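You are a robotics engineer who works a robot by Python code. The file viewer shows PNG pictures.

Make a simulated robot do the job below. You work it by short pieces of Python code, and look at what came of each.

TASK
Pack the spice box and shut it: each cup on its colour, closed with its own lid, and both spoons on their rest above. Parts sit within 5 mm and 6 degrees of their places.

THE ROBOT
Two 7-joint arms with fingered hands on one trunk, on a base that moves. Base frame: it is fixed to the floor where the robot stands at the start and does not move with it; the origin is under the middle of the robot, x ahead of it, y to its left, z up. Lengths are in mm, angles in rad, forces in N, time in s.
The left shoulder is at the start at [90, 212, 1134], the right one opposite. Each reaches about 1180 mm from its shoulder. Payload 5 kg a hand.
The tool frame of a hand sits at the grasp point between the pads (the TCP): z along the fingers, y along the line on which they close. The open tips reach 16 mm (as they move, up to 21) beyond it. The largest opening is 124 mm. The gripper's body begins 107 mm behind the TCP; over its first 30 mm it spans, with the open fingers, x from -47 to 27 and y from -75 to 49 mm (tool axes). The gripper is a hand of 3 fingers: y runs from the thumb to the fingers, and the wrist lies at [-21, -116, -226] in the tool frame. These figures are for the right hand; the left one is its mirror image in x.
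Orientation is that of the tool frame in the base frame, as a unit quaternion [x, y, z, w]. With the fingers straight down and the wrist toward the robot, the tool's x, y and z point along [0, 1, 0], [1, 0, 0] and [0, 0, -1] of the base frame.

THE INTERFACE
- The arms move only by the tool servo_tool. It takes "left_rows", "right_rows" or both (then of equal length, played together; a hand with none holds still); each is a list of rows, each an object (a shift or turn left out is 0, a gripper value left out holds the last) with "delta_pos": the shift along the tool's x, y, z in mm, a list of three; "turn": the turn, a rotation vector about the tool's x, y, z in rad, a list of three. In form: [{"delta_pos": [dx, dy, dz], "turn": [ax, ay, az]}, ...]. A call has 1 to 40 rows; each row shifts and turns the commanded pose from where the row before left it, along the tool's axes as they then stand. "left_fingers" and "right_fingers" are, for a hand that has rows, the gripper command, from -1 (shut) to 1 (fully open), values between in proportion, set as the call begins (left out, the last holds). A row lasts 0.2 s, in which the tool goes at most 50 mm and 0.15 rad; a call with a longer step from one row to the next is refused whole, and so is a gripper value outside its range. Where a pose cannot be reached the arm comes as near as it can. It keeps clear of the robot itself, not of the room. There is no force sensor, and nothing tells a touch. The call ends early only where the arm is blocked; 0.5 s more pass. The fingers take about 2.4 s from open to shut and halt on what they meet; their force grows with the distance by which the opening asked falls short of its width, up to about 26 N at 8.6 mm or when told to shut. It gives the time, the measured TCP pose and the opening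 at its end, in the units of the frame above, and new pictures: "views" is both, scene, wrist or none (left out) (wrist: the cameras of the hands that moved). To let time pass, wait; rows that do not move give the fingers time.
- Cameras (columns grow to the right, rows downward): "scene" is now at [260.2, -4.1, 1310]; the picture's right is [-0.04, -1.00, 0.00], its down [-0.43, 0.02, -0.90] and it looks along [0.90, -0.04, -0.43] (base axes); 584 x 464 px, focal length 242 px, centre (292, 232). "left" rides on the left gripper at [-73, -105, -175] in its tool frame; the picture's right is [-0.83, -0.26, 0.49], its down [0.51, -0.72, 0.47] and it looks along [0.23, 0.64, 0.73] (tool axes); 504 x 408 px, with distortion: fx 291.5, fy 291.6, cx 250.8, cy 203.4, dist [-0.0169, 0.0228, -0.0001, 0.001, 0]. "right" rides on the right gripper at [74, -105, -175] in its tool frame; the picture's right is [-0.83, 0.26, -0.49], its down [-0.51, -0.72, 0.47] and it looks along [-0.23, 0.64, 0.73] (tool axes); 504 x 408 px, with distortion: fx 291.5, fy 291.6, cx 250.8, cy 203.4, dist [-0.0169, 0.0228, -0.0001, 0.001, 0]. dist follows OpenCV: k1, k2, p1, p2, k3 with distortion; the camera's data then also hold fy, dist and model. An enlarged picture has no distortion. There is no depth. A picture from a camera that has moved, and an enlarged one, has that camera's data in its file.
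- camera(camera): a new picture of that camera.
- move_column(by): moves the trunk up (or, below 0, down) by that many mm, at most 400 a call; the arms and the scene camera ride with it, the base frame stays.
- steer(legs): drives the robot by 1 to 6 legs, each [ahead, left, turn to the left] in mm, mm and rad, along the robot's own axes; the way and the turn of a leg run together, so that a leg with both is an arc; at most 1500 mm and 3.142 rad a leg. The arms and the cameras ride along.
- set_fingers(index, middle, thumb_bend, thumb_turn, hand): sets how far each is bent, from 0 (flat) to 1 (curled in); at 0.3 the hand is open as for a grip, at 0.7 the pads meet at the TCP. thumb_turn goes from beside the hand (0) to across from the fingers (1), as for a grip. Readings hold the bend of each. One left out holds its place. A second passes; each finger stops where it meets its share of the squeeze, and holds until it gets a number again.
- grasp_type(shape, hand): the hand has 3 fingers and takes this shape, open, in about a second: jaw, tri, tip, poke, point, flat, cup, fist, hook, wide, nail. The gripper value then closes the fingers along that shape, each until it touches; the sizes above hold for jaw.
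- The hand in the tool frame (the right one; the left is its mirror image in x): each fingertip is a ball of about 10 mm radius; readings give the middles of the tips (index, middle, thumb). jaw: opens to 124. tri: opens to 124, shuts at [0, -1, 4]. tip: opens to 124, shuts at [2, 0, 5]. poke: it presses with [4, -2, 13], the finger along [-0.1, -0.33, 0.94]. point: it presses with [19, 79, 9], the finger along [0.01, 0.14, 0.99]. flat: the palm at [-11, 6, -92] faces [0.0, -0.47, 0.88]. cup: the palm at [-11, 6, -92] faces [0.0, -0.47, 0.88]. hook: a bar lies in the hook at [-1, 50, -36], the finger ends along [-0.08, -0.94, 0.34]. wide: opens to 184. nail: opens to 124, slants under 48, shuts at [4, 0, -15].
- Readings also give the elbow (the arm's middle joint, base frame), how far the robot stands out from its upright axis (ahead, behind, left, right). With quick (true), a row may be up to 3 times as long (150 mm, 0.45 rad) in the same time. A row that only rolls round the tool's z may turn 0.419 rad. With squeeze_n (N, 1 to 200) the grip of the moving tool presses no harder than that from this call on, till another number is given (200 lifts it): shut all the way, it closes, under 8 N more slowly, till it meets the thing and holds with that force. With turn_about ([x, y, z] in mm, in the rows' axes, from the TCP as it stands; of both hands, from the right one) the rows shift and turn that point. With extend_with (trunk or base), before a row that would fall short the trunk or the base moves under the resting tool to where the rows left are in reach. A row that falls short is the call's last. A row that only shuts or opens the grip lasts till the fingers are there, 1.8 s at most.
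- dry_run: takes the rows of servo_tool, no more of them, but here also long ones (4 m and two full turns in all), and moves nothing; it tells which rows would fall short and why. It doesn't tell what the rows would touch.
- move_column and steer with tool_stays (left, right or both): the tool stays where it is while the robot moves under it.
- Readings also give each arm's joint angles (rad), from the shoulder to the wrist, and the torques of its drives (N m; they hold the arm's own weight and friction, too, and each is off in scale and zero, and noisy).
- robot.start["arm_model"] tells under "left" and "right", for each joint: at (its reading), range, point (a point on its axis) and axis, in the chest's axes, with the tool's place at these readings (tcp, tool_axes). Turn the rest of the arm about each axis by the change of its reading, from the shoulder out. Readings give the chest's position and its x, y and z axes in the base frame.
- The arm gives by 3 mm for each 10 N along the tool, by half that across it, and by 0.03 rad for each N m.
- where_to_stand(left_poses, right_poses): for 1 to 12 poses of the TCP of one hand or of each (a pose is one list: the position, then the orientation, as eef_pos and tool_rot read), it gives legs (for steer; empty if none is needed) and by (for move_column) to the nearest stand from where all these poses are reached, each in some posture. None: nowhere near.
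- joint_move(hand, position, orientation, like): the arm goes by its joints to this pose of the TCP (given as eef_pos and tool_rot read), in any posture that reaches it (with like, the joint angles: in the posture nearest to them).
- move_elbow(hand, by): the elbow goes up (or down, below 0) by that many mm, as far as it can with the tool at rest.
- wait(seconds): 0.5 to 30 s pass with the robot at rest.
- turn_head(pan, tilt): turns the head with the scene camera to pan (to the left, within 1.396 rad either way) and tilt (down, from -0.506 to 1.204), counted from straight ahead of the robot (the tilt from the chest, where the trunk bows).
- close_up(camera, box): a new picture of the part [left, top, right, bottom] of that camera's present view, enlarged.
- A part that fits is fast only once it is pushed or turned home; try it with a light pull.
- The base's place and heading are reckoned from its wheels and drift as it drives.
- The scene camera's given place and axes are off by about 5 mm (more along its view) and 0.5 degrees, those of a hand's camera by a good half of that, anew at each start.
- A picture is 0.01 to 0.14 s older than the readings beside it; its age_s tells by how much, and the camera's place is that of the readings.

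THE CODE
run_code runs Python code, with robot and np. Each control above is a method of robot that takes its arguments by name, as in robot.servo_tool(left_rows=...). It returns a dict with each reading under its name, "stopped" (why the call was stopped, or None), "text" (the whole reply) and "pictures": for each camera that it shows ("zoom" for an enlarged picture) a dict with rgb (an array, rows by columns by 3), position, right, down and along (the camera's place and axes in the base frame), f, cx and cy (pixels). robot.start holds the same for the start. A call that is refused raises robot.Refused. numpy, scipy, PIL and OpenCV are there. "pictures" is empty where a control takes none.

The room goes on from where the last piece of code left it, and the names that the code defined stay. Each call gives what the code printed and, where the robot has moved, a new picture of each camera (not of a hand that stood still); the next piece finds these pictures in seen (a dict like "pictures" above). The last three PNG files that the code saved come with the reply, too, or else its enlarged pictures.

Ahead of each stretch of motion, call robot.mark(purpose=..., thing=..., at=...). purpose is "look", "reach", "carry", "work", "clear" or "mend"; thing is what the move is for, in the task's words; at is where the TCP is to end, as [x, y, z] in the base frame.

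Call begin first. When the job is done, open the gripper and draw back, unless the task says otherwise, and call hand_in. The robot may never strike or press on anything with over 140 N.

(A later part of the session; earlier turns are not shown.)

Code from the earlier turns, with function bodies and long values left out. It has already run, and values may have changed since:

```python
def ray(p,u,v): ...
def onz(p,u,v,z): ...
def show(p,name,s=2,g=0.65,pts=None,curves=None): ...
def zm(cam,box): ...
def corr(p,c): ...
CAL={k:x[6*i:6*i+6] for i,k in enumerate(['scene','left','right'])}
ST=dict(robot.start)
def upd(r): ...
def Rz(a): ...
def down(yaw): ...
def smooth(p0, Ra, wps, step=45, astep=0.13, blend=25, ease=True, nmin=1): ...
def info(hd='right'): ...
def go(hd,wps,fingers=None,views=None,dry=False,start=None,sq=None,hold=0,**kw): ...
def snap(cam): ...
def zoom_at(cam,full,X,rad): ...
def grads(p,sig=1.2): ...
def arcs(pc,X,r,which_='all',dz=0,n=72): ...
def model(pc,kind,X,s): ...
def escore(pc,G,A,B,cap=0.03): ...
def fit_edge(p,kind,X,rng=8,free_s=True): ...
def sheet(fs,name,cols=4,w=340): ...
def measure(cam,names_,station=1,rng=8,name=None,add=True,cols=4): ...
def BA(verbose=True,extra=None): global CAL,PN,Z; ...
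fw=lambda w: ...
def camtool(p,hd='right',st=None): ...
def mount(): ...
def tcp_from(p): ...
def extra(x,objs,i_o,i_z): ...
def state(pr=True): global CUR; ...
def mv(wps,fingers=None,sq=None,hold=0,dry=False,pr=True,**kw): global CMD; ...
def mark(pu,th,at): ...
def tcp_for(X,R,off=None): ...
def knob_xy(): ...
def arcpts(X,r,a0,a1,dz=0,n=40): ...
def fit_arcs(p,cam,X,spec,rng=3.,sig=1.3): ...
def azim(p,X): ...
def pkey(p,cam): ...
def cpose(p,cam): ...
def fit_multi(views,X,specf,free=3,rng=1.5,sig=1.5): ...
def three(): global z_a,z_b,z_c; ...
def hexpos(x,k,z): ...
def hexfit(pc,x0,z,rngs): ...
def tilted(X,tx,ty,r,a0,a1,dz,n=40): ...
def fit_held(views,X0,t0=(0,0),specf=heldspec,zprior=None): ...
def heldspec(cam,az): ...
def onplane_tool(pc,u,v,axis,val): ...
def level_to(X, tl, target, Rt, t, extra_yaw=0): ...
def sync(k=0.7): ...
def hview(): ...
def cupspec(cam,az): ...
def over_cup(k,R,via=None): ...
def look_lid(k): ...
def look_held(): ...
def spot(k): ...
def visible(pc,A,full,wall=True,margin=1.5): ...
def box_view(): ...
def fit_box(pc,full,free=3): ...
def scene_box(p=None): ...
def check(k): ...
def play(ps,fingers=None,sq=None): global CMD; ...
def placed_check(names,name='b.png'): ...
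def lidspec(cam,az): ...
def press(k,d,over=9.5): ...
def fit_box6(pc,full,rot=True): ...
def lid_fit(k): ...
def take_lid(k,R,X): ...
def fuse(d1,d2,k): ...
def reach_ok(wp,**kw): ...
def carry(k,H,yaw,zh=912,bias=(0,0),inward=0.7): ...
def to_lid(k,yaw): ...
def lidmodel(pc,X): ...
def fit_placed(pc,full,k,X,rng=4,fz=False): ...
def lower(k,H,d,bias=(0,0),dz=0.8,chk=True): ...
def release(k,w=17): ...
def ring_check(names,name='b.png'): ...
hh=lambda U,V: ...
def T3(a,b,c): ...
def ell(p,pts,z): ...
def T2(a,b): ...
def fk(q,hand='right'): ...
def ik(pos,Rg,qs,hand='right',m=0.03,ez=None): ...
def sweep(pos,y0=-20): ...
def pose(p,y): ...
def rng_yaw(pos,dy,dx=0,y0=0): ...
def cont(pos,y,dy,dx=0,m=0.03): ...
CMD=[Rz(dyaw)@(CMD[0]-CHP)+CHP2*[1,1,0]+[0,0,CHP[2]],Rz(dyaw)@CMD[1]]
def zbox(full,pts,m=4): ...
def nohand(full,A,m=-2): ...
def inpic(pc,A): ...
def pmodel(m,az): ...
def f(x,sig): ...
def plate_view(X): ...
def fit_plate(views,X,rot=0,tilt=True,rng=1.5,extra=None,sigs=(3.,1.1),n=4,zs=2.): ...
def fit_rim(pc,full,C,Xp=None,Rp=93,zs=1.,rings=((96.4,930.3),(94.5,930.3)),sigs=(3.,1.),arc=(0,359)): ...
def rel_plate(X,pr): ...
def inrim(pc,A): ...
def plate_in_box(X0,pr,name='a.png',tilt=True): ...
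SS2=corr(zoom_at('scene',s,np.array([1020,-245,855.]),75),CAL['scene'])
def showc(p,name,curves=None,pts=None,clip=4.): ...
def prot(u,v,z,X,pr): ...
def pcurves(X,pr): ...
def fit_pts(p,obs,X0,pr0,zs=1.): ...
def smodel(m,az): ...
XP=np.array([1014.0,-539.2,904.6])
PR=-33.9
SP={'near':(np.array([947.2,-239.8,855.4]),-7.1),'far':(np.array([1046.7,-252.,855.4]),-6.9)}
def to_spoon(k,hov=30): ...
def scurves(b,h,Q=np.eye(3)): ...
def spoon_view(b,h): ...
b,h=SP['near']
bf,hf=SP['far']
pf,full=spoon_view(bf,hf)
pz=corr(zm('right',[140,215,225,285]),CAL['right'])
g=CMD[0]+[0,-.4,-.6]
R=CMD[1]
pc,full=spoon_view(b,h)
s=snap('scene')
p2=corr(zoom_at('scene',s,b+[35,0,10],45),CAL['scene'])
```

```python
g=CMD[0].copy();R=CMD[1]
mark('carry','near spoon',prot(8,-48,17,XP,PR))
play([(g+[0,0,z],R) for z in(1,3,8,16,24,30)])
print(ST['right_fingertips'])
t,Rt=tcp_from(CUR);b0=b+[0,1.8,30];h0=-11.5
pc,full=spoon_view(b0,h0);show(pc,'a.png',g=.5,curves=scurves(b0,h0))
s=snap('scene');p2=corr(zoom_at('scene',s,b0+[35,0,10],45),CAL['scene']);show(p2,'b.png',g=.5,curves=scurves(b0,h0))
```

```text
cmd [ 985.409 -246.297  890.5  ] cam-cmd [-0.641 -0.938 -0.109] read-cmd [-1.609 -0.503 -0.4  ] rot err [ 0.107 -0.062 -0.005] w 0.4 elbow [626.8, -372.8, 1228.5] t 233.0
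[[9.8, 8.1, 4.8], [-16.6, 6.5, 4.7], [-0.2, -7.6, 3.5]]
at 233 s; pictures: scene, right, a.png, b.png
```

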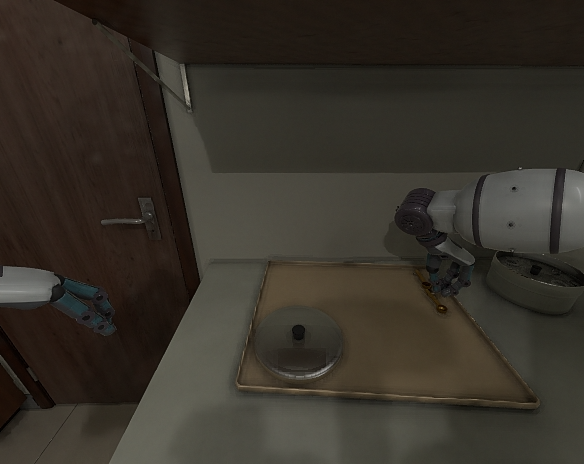

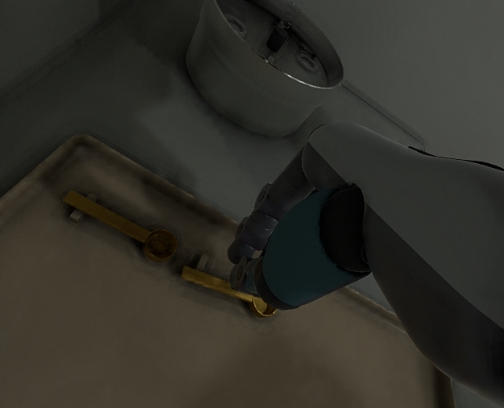

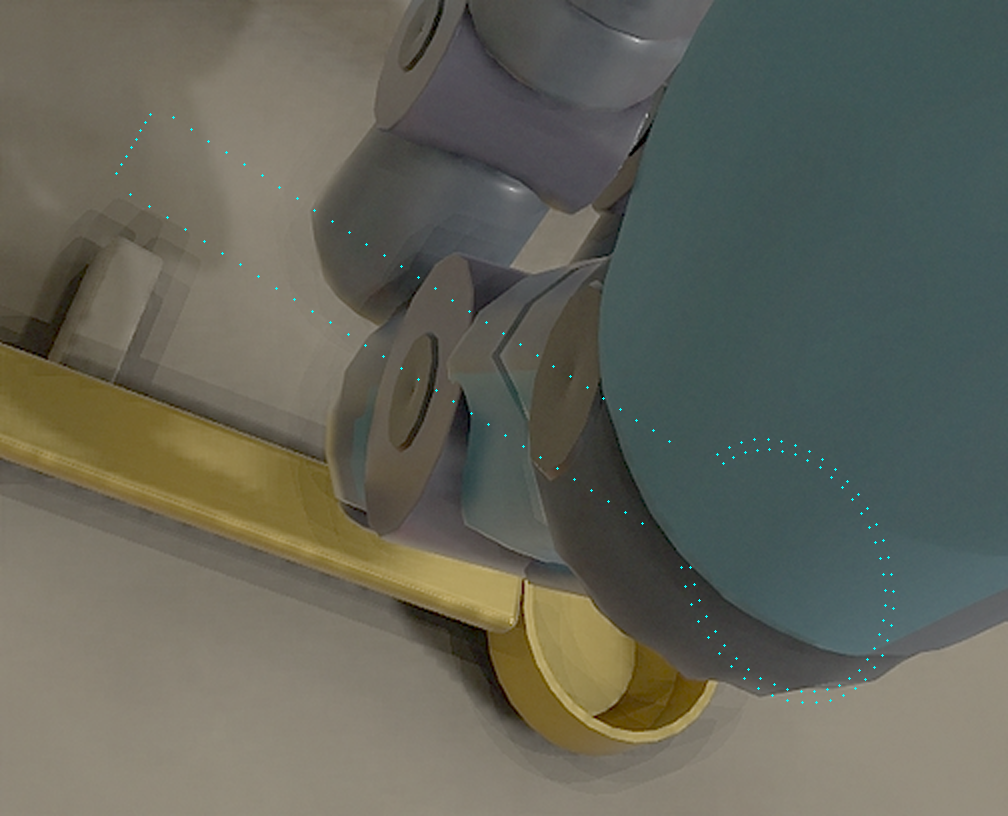

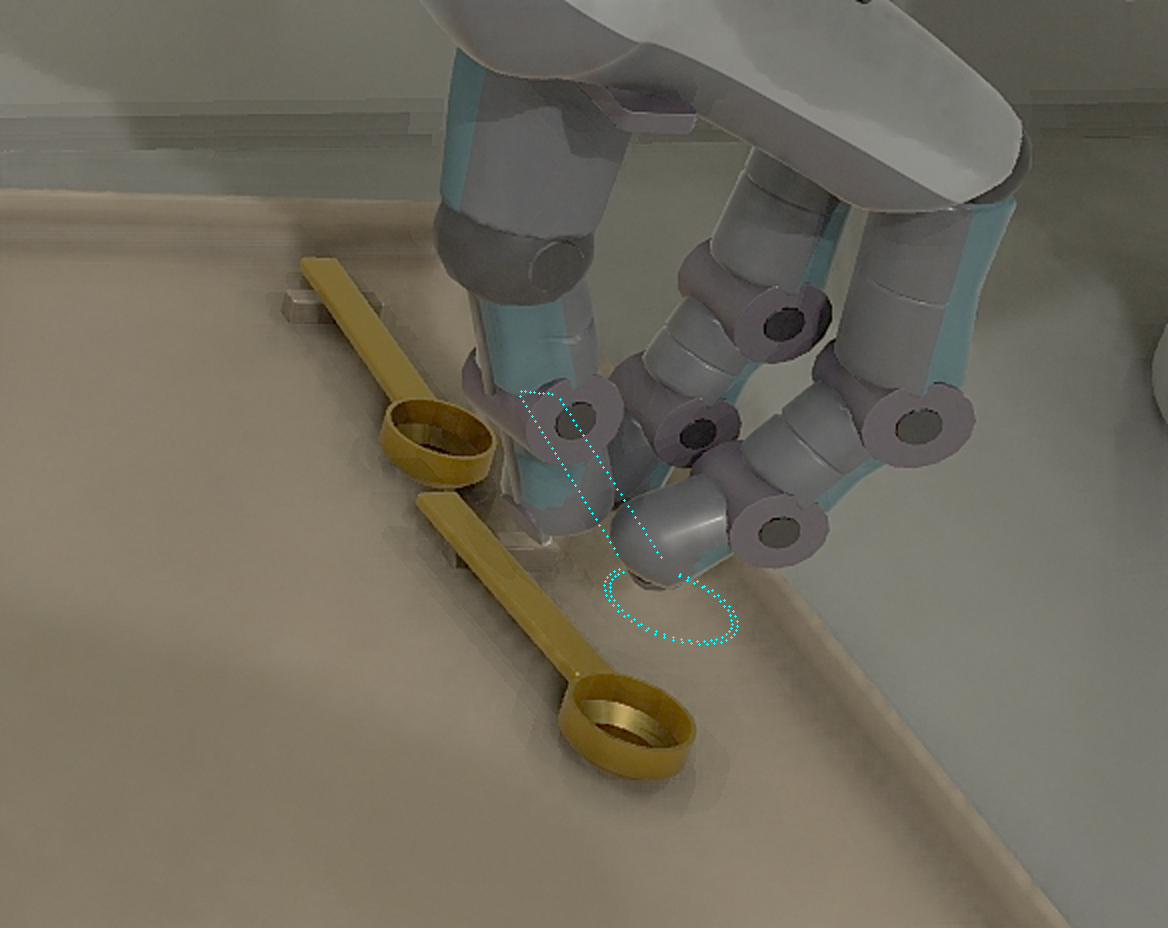

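```python
mark('mend','near spoon, slipped out of the jaw',CMD[0])
r=upd(robot.grasp_type(shape='nail',hand='right'));print(ST['right_fingertips'],ST['right_bend'],ST['right_width'])
s=snap('scene');p2=corr(zoom_at('scene',s,b+[35,0,5],45),CAL['scene']);show(p2,'b.png',g=.5)
state();pc,full=spoon_view(b+[0,4,0],2);show(pc,'a.png',g=.5)
```

```text
[[1.6, 69.9, 3.9], [-12.9, -5.3, -55.5], [0.1, -69.9, 3.0]] [0.31, 0.92, 0.31, 0.98] 117.8
cmd [ 985.409 -246.297  890.5  ] cam-cmd [-0.672 -0.638  0.255] read-cmd [-1.609 -0.303  0.   ] rot err [ 0.07  -0.058 -0.013] w 117.8 elbow [626.8, -372.8, 1228.5] t 233.9
at 234 s; pictures: scene, right, b.png, a.png
```

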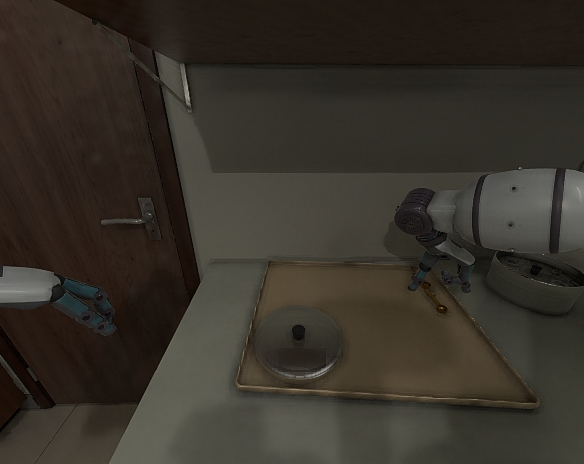

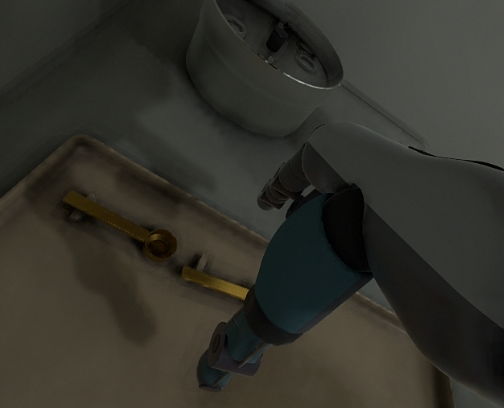

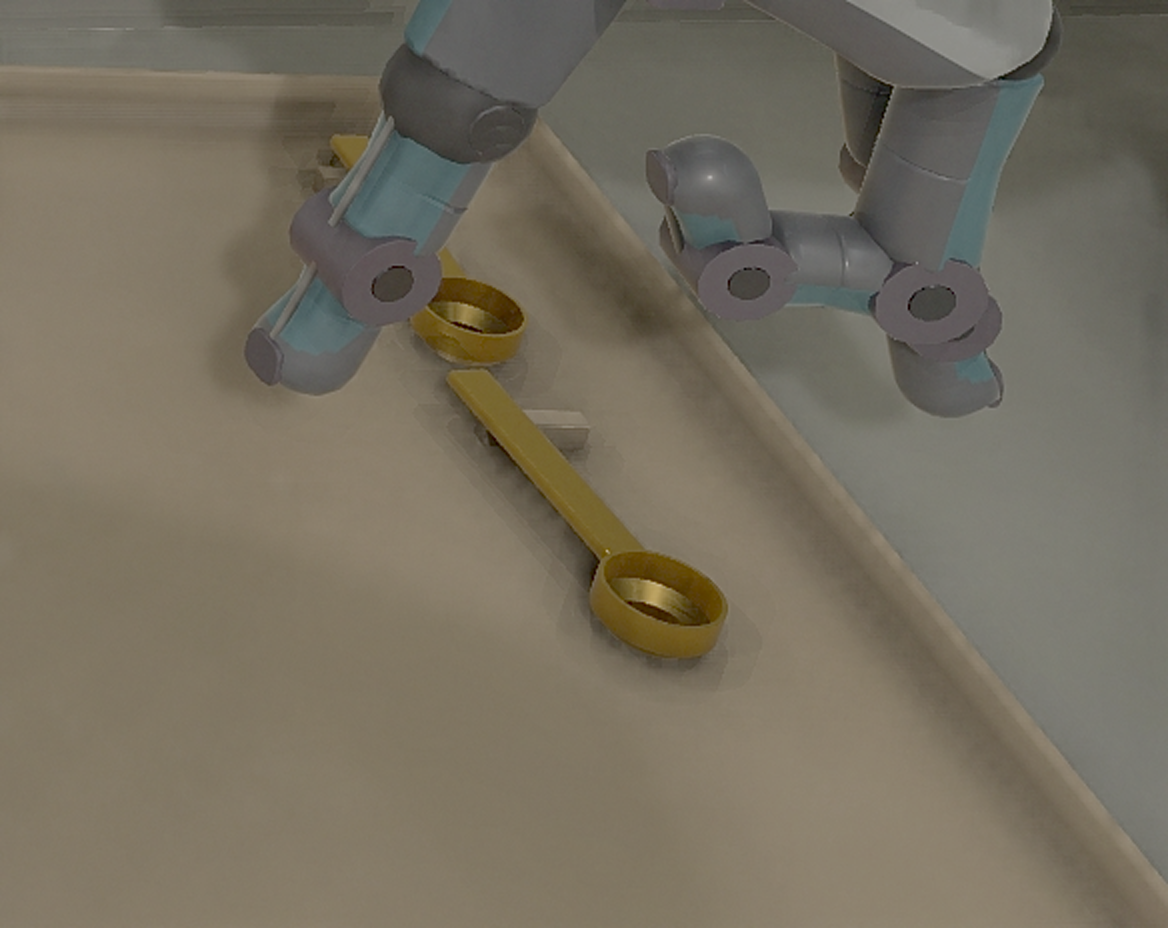

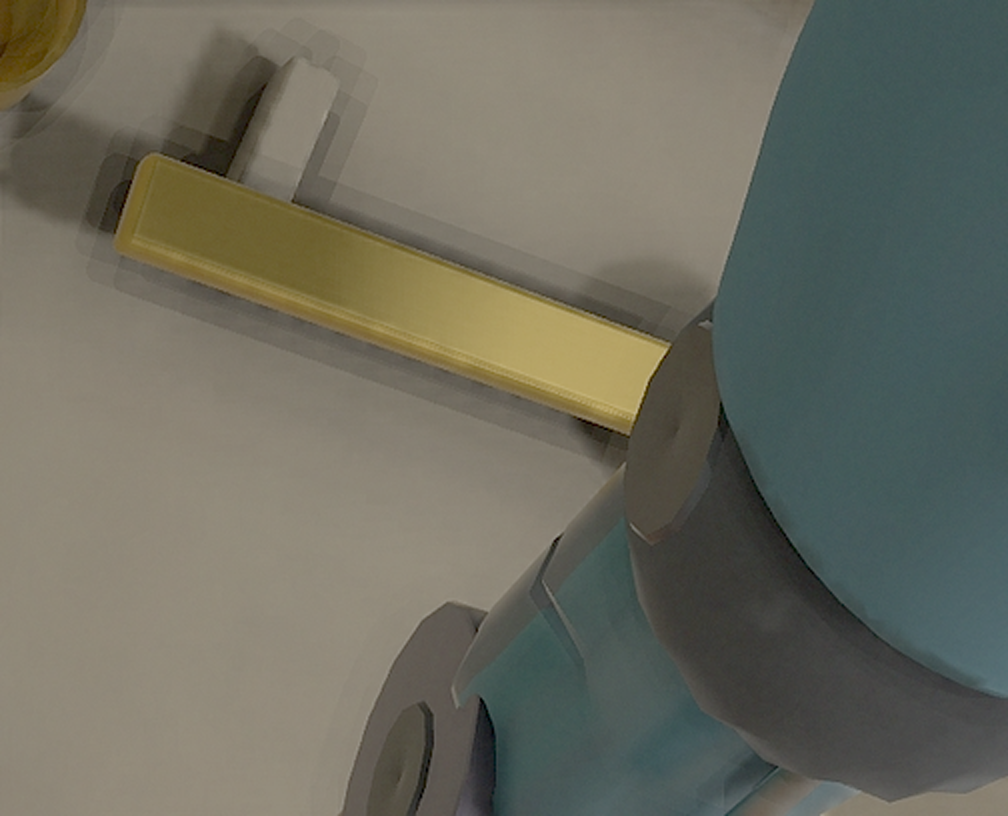

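```python
SM=np.array([12.4,75.2,9.0,-.8])
bb=onz(p2,*hh(661,589),855.4);t1=onz(p2,*hh(449,370),854.6);t2=onz(p2,*hh(487,371),854.6);print(bb,t1,t2)
u1=onz(pc,*hh(152,154),854.6);u2=onz(pc,*hh(121,238),854.6);u3=onz(pc,*hh(668,345),854.6);print(u1,u2,u3,np.degrees(np.arctan2(*(u1-u3)[[1,0]])))
tip=(t1+t2)/2;h=np.degrees(np.arctan2(*(tip-bb)[[1,0]]));print(h,np.linalg.norm(tip-bb))
b=bb+[0,-.4,0];SP['near']=(b,h)
R=down(h-90);g=b+Rz(h)@[28-4,0,0];g[2]=872
print(g)
mark('mend','near spoon, slipped out of the jaw',g-[0,0,20])
mv([(g,R)],fingers=fw(20),step=4,hold=4)
print(ST['right_fingertips'],ST['right_bend'])
t,Rt=tcp_from(CUR)
s=snap('scene');hs=corr(zoom_at('scene',s,t+[0,0,10],45),CAL['scene']);show(hs,'a.png',g=.5,pts=[t+Rt@np.array(v) for v in ST['right_fingertips']],curves=scurves(b,h))
hr=corr(zm('right',[170,170,320,340]),CAL['right']);show(hr,'b.png',g=.5,pts=[t+Rt@np.array(v) for v in ST['right_fingertips']],curves=scurves(b,h))
```

```text
[ 947.345 -237.255  855.4  ] [1023.536 -232.642  854.6  ] [1022.588 -241.631  854.6  ]
[1022.711 -243.803  854.6  ] [1023.006 -234.847  854.6  ] [ 964.118 -244.39   854.6  ] 0.5740110367414717
0.08962704389603056 75.72129021763612
[ 971.345 -237.617  872.   ]
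cmd [ 971.345 -237.617  872.   ] cam-cmd [-0.775 -0.013 -0.229] read-cmd [-1.145  0.317 -0.3  ] rot err [-0.176 -0.012 -0.118] w 21.5 elbow [615.3, -383.7, 1223.7] t 237.0
[[5.3, 20.7, -14.9], [-13.0, -3.0, -57.5], [3.2, -21.0, -16.9]] [0.72, 0.93, 0.5, 1.0]
at 237 s; pictures: scene, right, a.png, b.png
```

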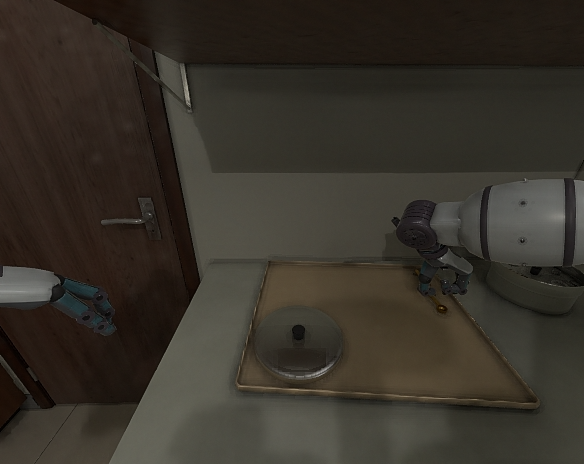

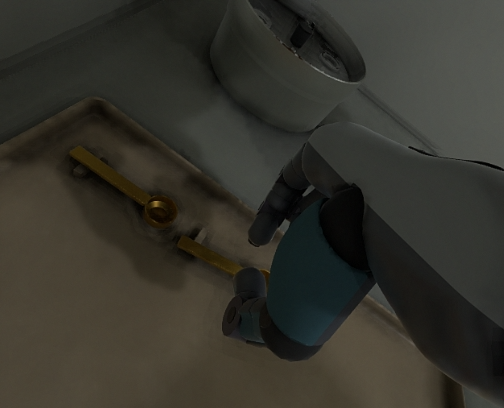

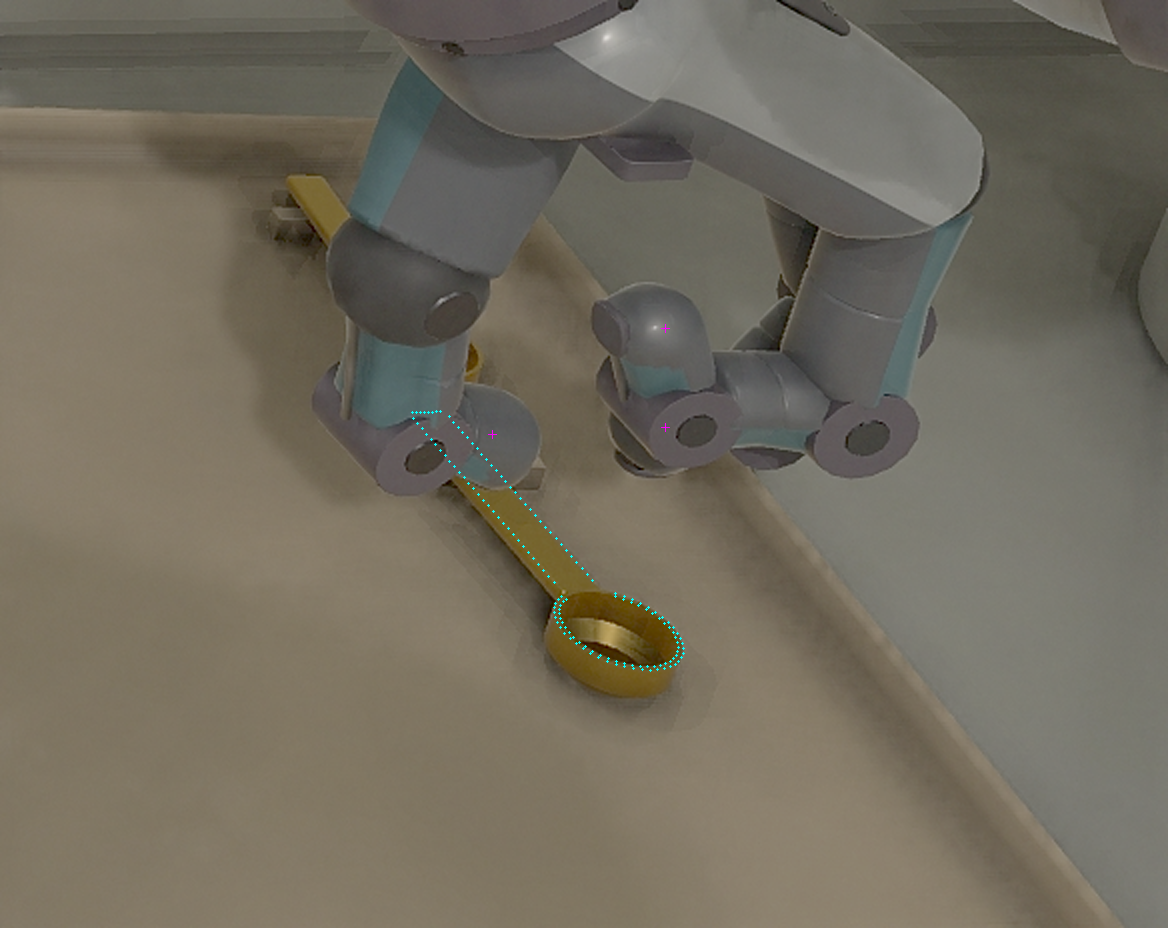

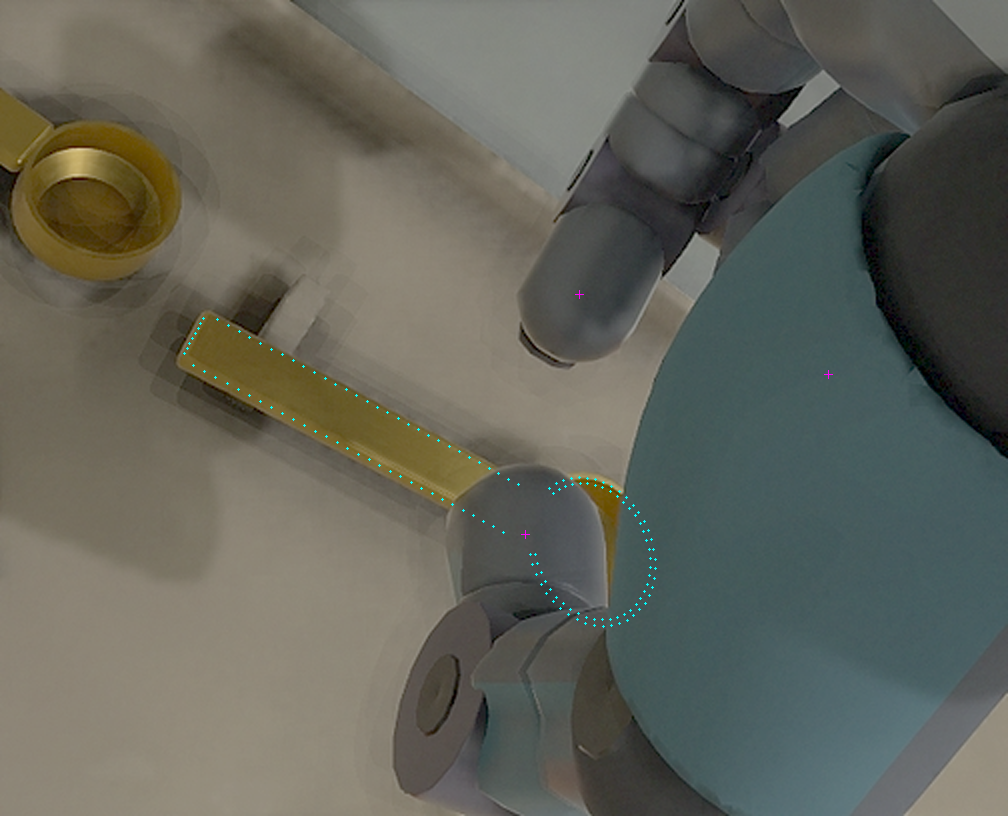

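```python
def onx(p,U,V,x):
    o,d=ray(p,*hh(U,V));o=Rt.T@(o-t);d=Rt.T@d;return np.round(o+d*(x-o[0])/d[0],1)
print('thumb hub1',onx(hs,425,457,-9.5),onx(hr,438,693,15),'hub2',onx(hs,450,315,-12))
print('index hub1',onx(hr,579,170,16),onx(hr,579,170,15),'hub1 low',onx(hs,765,468,-5.5))
print('middle hub1',onx(hs,696,431,-24),'hub2',onx(hs,867,437,-26))
print('index nail',onx(hr,548,352,5.3),onx(hs,640,472,4))
hr2=corr(zm('right',[220,170,310,260]),CAL['right']);show(hr2,'a.png',g=.4)
l=snap('left');hl=zoom_at('left',l,t+[0,0,10],50)
if hl is not None: hl=corr(hl,CAL['left']);show(hl,'b.png',g=.5)
```

```text
thumb hub1 [ -9.5 -45.  -22.4] [ 15.  -52.3 -34.6] hub2 [-12.  -50.6 -62.5]
index hub1 [ 16.   32.5 -26.3] [ 15.   35.  -23.5] hub1 low [ -5.5  37.5 -11.4]
middle hub1 [-24.    1.8 -38.8] hub2 [-26.   38.5 -36.8]
index nail [ 5.3 11.9 -9.7] [ 4.  17.1 -3.5]
at 237 s; pictures: a.png
```

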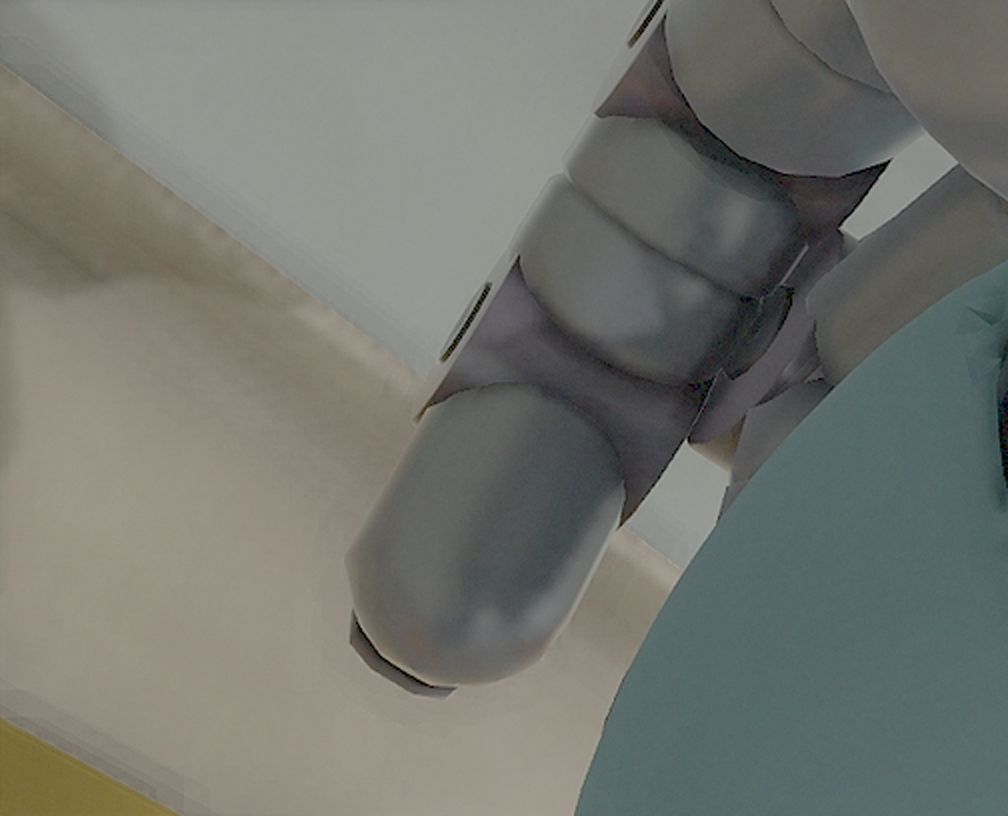

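```python
print('index hub2',onx(hs,937,325,-4),onx(hs,937,325,0),onx(hr,676,12,17),onx(hr,676,12,19))
print('tray rim',[np.round(onz(SS2,*hh(*q),855.4),1) for q in((650,250),(800,415),(1000,635))])
g=CMD[0]+[.6,-.2,0];g[2]=841.2;R=CMD[1]
mark('mend','near spoon, slipped out of the jaw',g)
mv([(g+[0,0,8],R),(g,R)],step=8,blend=3)
print(ST['right_fingertips'],ST['right_joint torques'])
t,Rt=tcp_from(CUR)
s=snap('scene');hs=corr(zoom_at('scene',s,t+[0,0,15],45),CAL['scene']);show(hs,'a.png',g=.5,curves=scurves(b,h))
hr=corr(zm('right',[180,200,290,340]),CAL['right']);show(hr,'b.png',g=.5,curves=scurves(b,h))
```

```text
index hub2 [ -4.   66.7 -47.9] [ -0.   70.7 -44.6] [ 17.   51.  -47.6] [ 19.   45.2 -52.5]
tray rim [array([1105.1, -313.2,  855.4]), array([1034.6, -308.5,  855.4]), array([ 956.7, -303.3,  855.4])]
cmd [ 971.945 -237.817  841.2  ] cam-cmd [-1.383 -0.126  1.438] read-cmd [-1.645 -0.083  0.9  ] rot err [-0.144  0.014 -0.187] w 21.0 elbow [622.7, -384.9, 1212.4] t 238.5
[[4.8, 19.6, -13.4], [-13.0, -3.0, -57.5], [2.8, -21.7, -15.7]] [35.87, 7.28, 18.46, -0.91, -0.99, -0.93, 0.6]
at 239 s; pictures: scene, right, a.png, b.png
```

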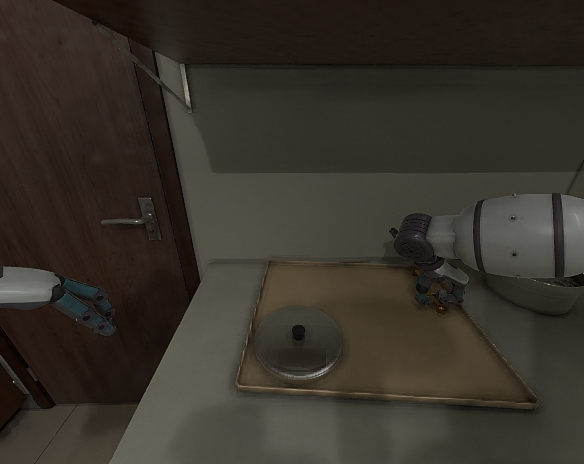

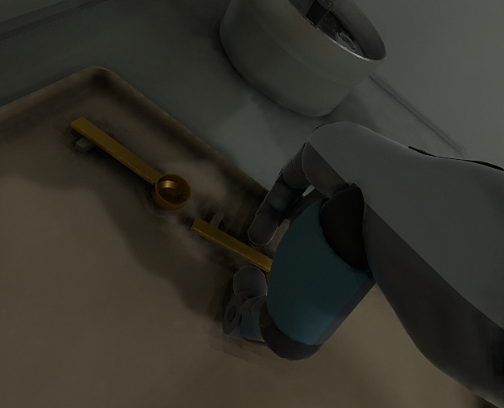

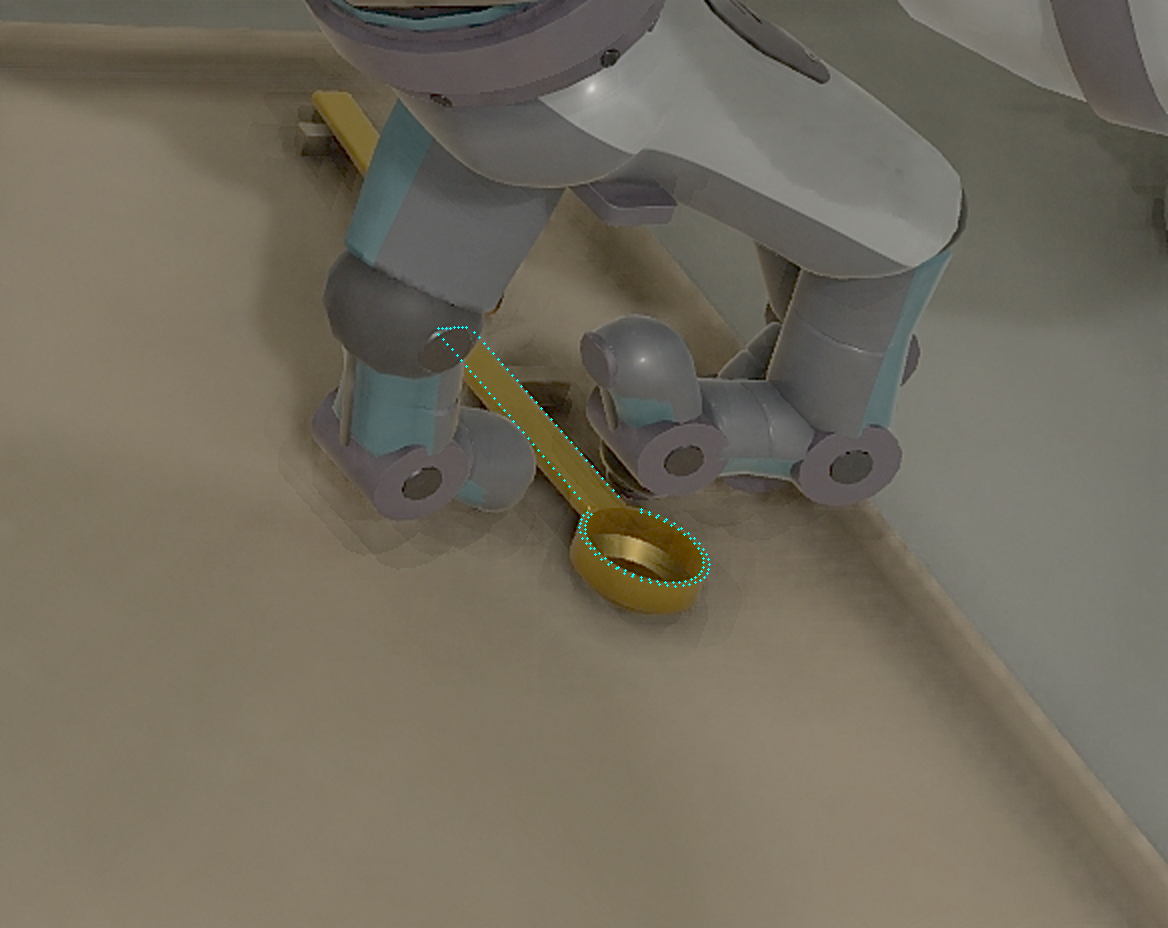

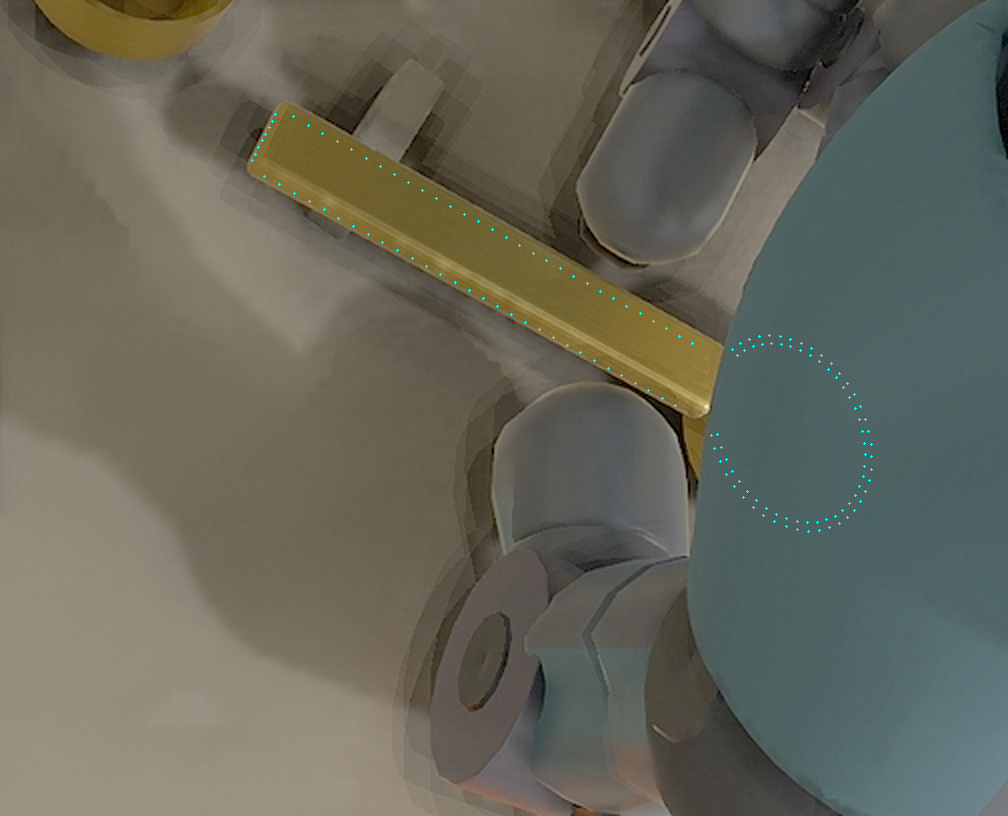

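```python
g=CMD[0]+[0,-.7,-1.0];R=CMD[1]
play([(g,R),(g,R)],fingers=-1,sq=5)
play([(g,R)]) if ST['right_width']>12 else None
print(ST['right_fingertips'],ST['right_joint torques'])
t,Rt=tcp_from(CUR)
s=snap('scene');hs=corr(zoom_at('scene',s,t+[0,0,15],45),CAL['scene']);show(hs,'a.png',g=.5,curves=scurves(b,h))
hr=corr(zm('right',[180,200,290,340]),CAL['right']);show(hr,'b.png',g=.5,curves=scurves(b,h))
```

```text
cmd [ 971.945 -238.517  840.2  ] cam-cmd [ 0.691 -0.672  1.013] read-cmd [0.555 0.017 0.7  ] rot err [-0.153 -0.018 -0.091] w 6.1 elbow [621.0, -380.6, 1212.3] t 239.4
[[5.7, 11.6, -14.3], [-13.0, -3.0, -57.5], [2.9, -15.0, -16.4]] [35.58, 6.03, 18.46, -1.07, -0.86, -0.89, 0.66]
at 239 s; pictures: scene, right, a.png, b.png
```

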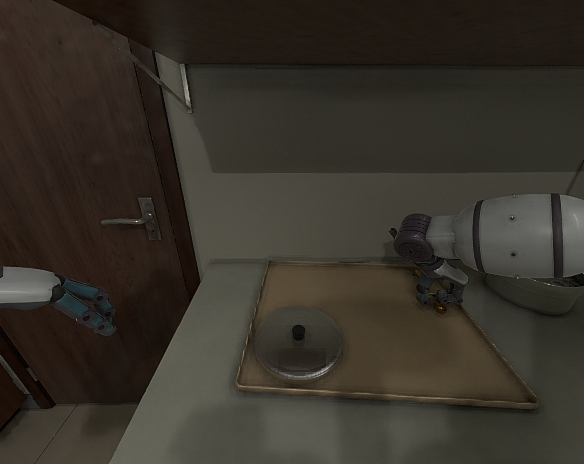

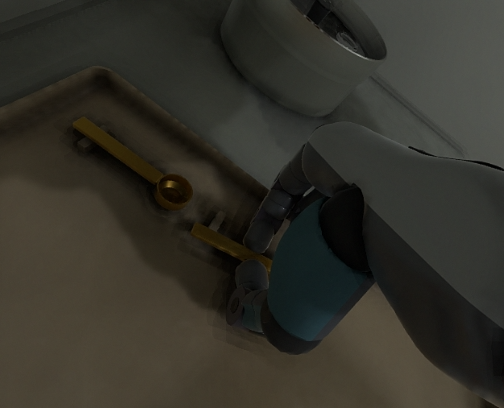

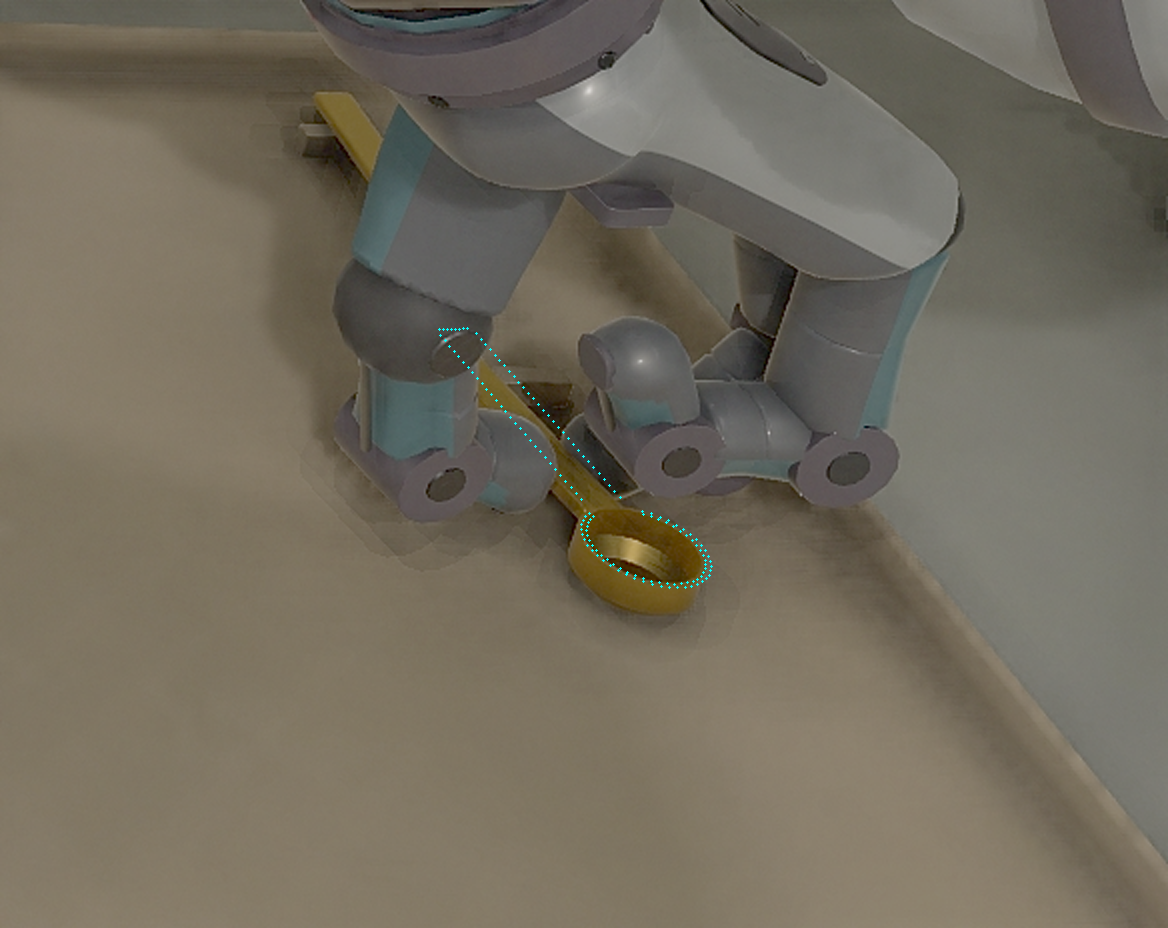

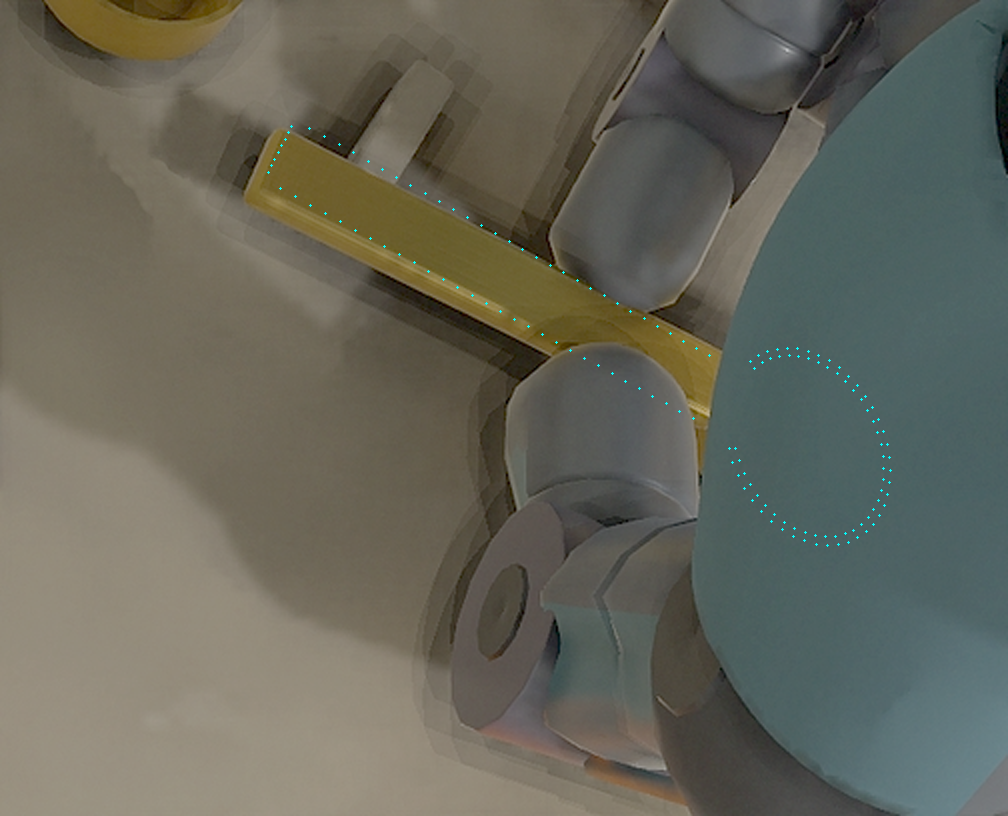

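```python
g=CMD[0].copy();R=CMD[1]
mark('carry','near spoon',prot(-6,-48,6,XP,PR))
play([(g+[0,0,z],R) for z in(6,14,22)])
print(ST['right_fingertips'])
t,Rt=tcp_from(CUR);b0=b+[0,0,22]
s=snap('scene');hs=corr(zoom_at('scene',s,t+[0,0,15],45),CAL['scene']);show(hs,'a.png',g=.5,curves=scurves(b0,h))
hr=corr(zm('right',[180,200,290,340]),CAL['right']);show(hr,'b.png',g=.5,curves=scurves(b0,h))
```

```text
cmd [ 971.945 -238.517  862.2  ] cam-cmd [-0.175 -0.888  2.81 ] read-cmd [-0.245  0.317  0.9  ] rot err [-0.13  -0.129 -0.093] w 3.3 elbow [617.5, -385.2, 1222.8] t 240.4
[[6.3, 10.7, -13.3], [-13.9, -4.1, -68.5], [2.9, -15.0, -16.4]]
at 240 s; pictures: scene, right, a.png, b.png
```

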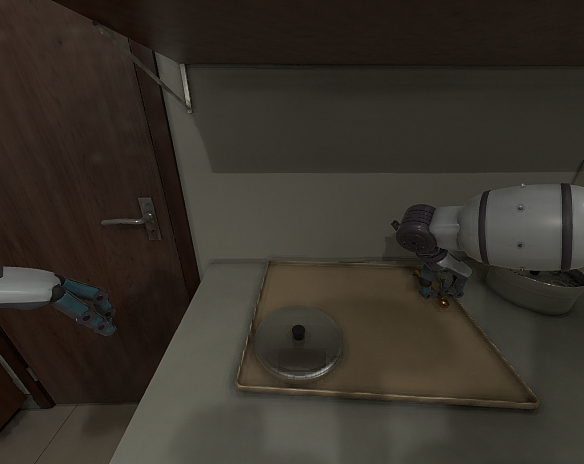

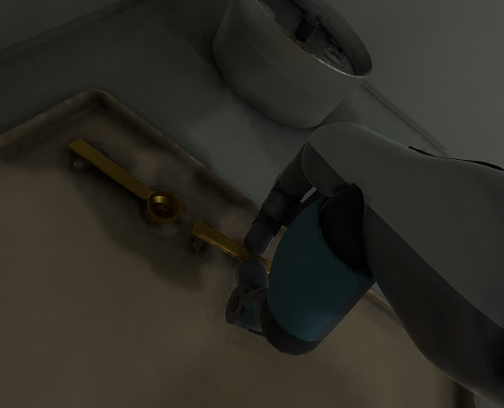

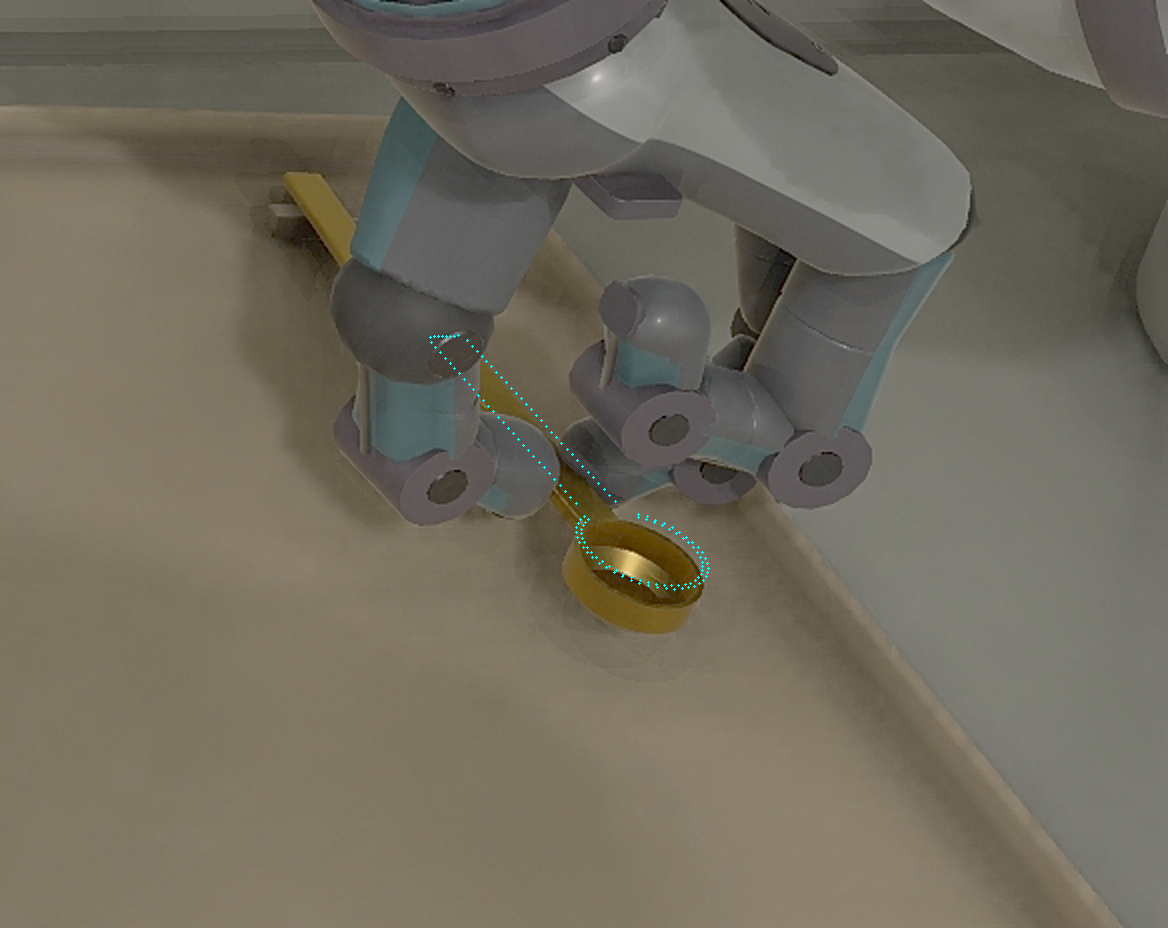

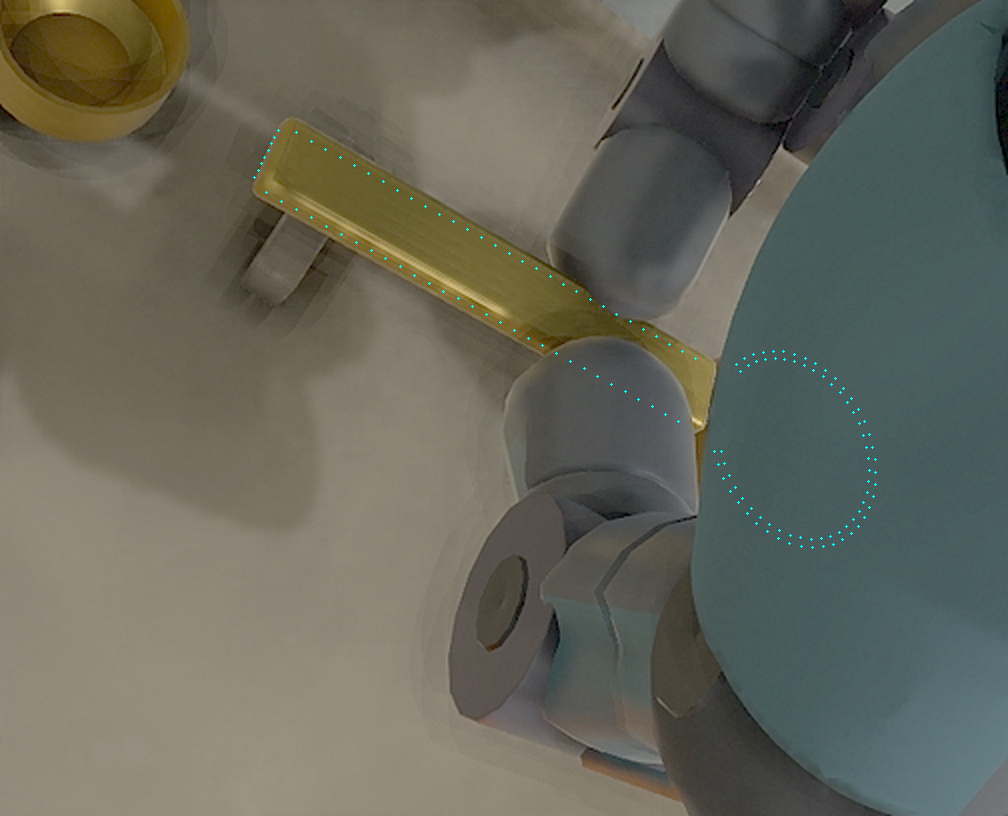

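```python
r=upd(robot.wait(seconds=2));state();print(ST['right_fingertips'])
t,Rt=tcp_from(CUR)
s=snap('scene');hs=corr(zoom_at('scene',s,t+[0,0,15],45),CAL['scene']);show(hs,'a.png',g=.5,curves=scurves(b0,h))
hr=corr(zm('right',[180,200,290,340]),CAL['right']);show(hr,'b.png',g=.5,curves=scurves(b0,h))
l=snap('left');hl=zoom_at('left',l,t+[0,0,10],50);print(hl is None)
```

```text
cmd [ 971.945 -238.517  862.2  ] cam-cmd [-1.206 -0.407  0.732] read-cmd [-0.145  0.317  0.4  ] rot err [-0.264  0.007 -0.162] w 3.6 elbow [618.8, -383.2, 1220.1] t 242.4
[[6.3, 10.7, -13.3], [-13.8, -3.0, -69.4], [2.9, -15.0, -16.4]]
True
at 242 s; pictures: scene, a.png, b.png
```

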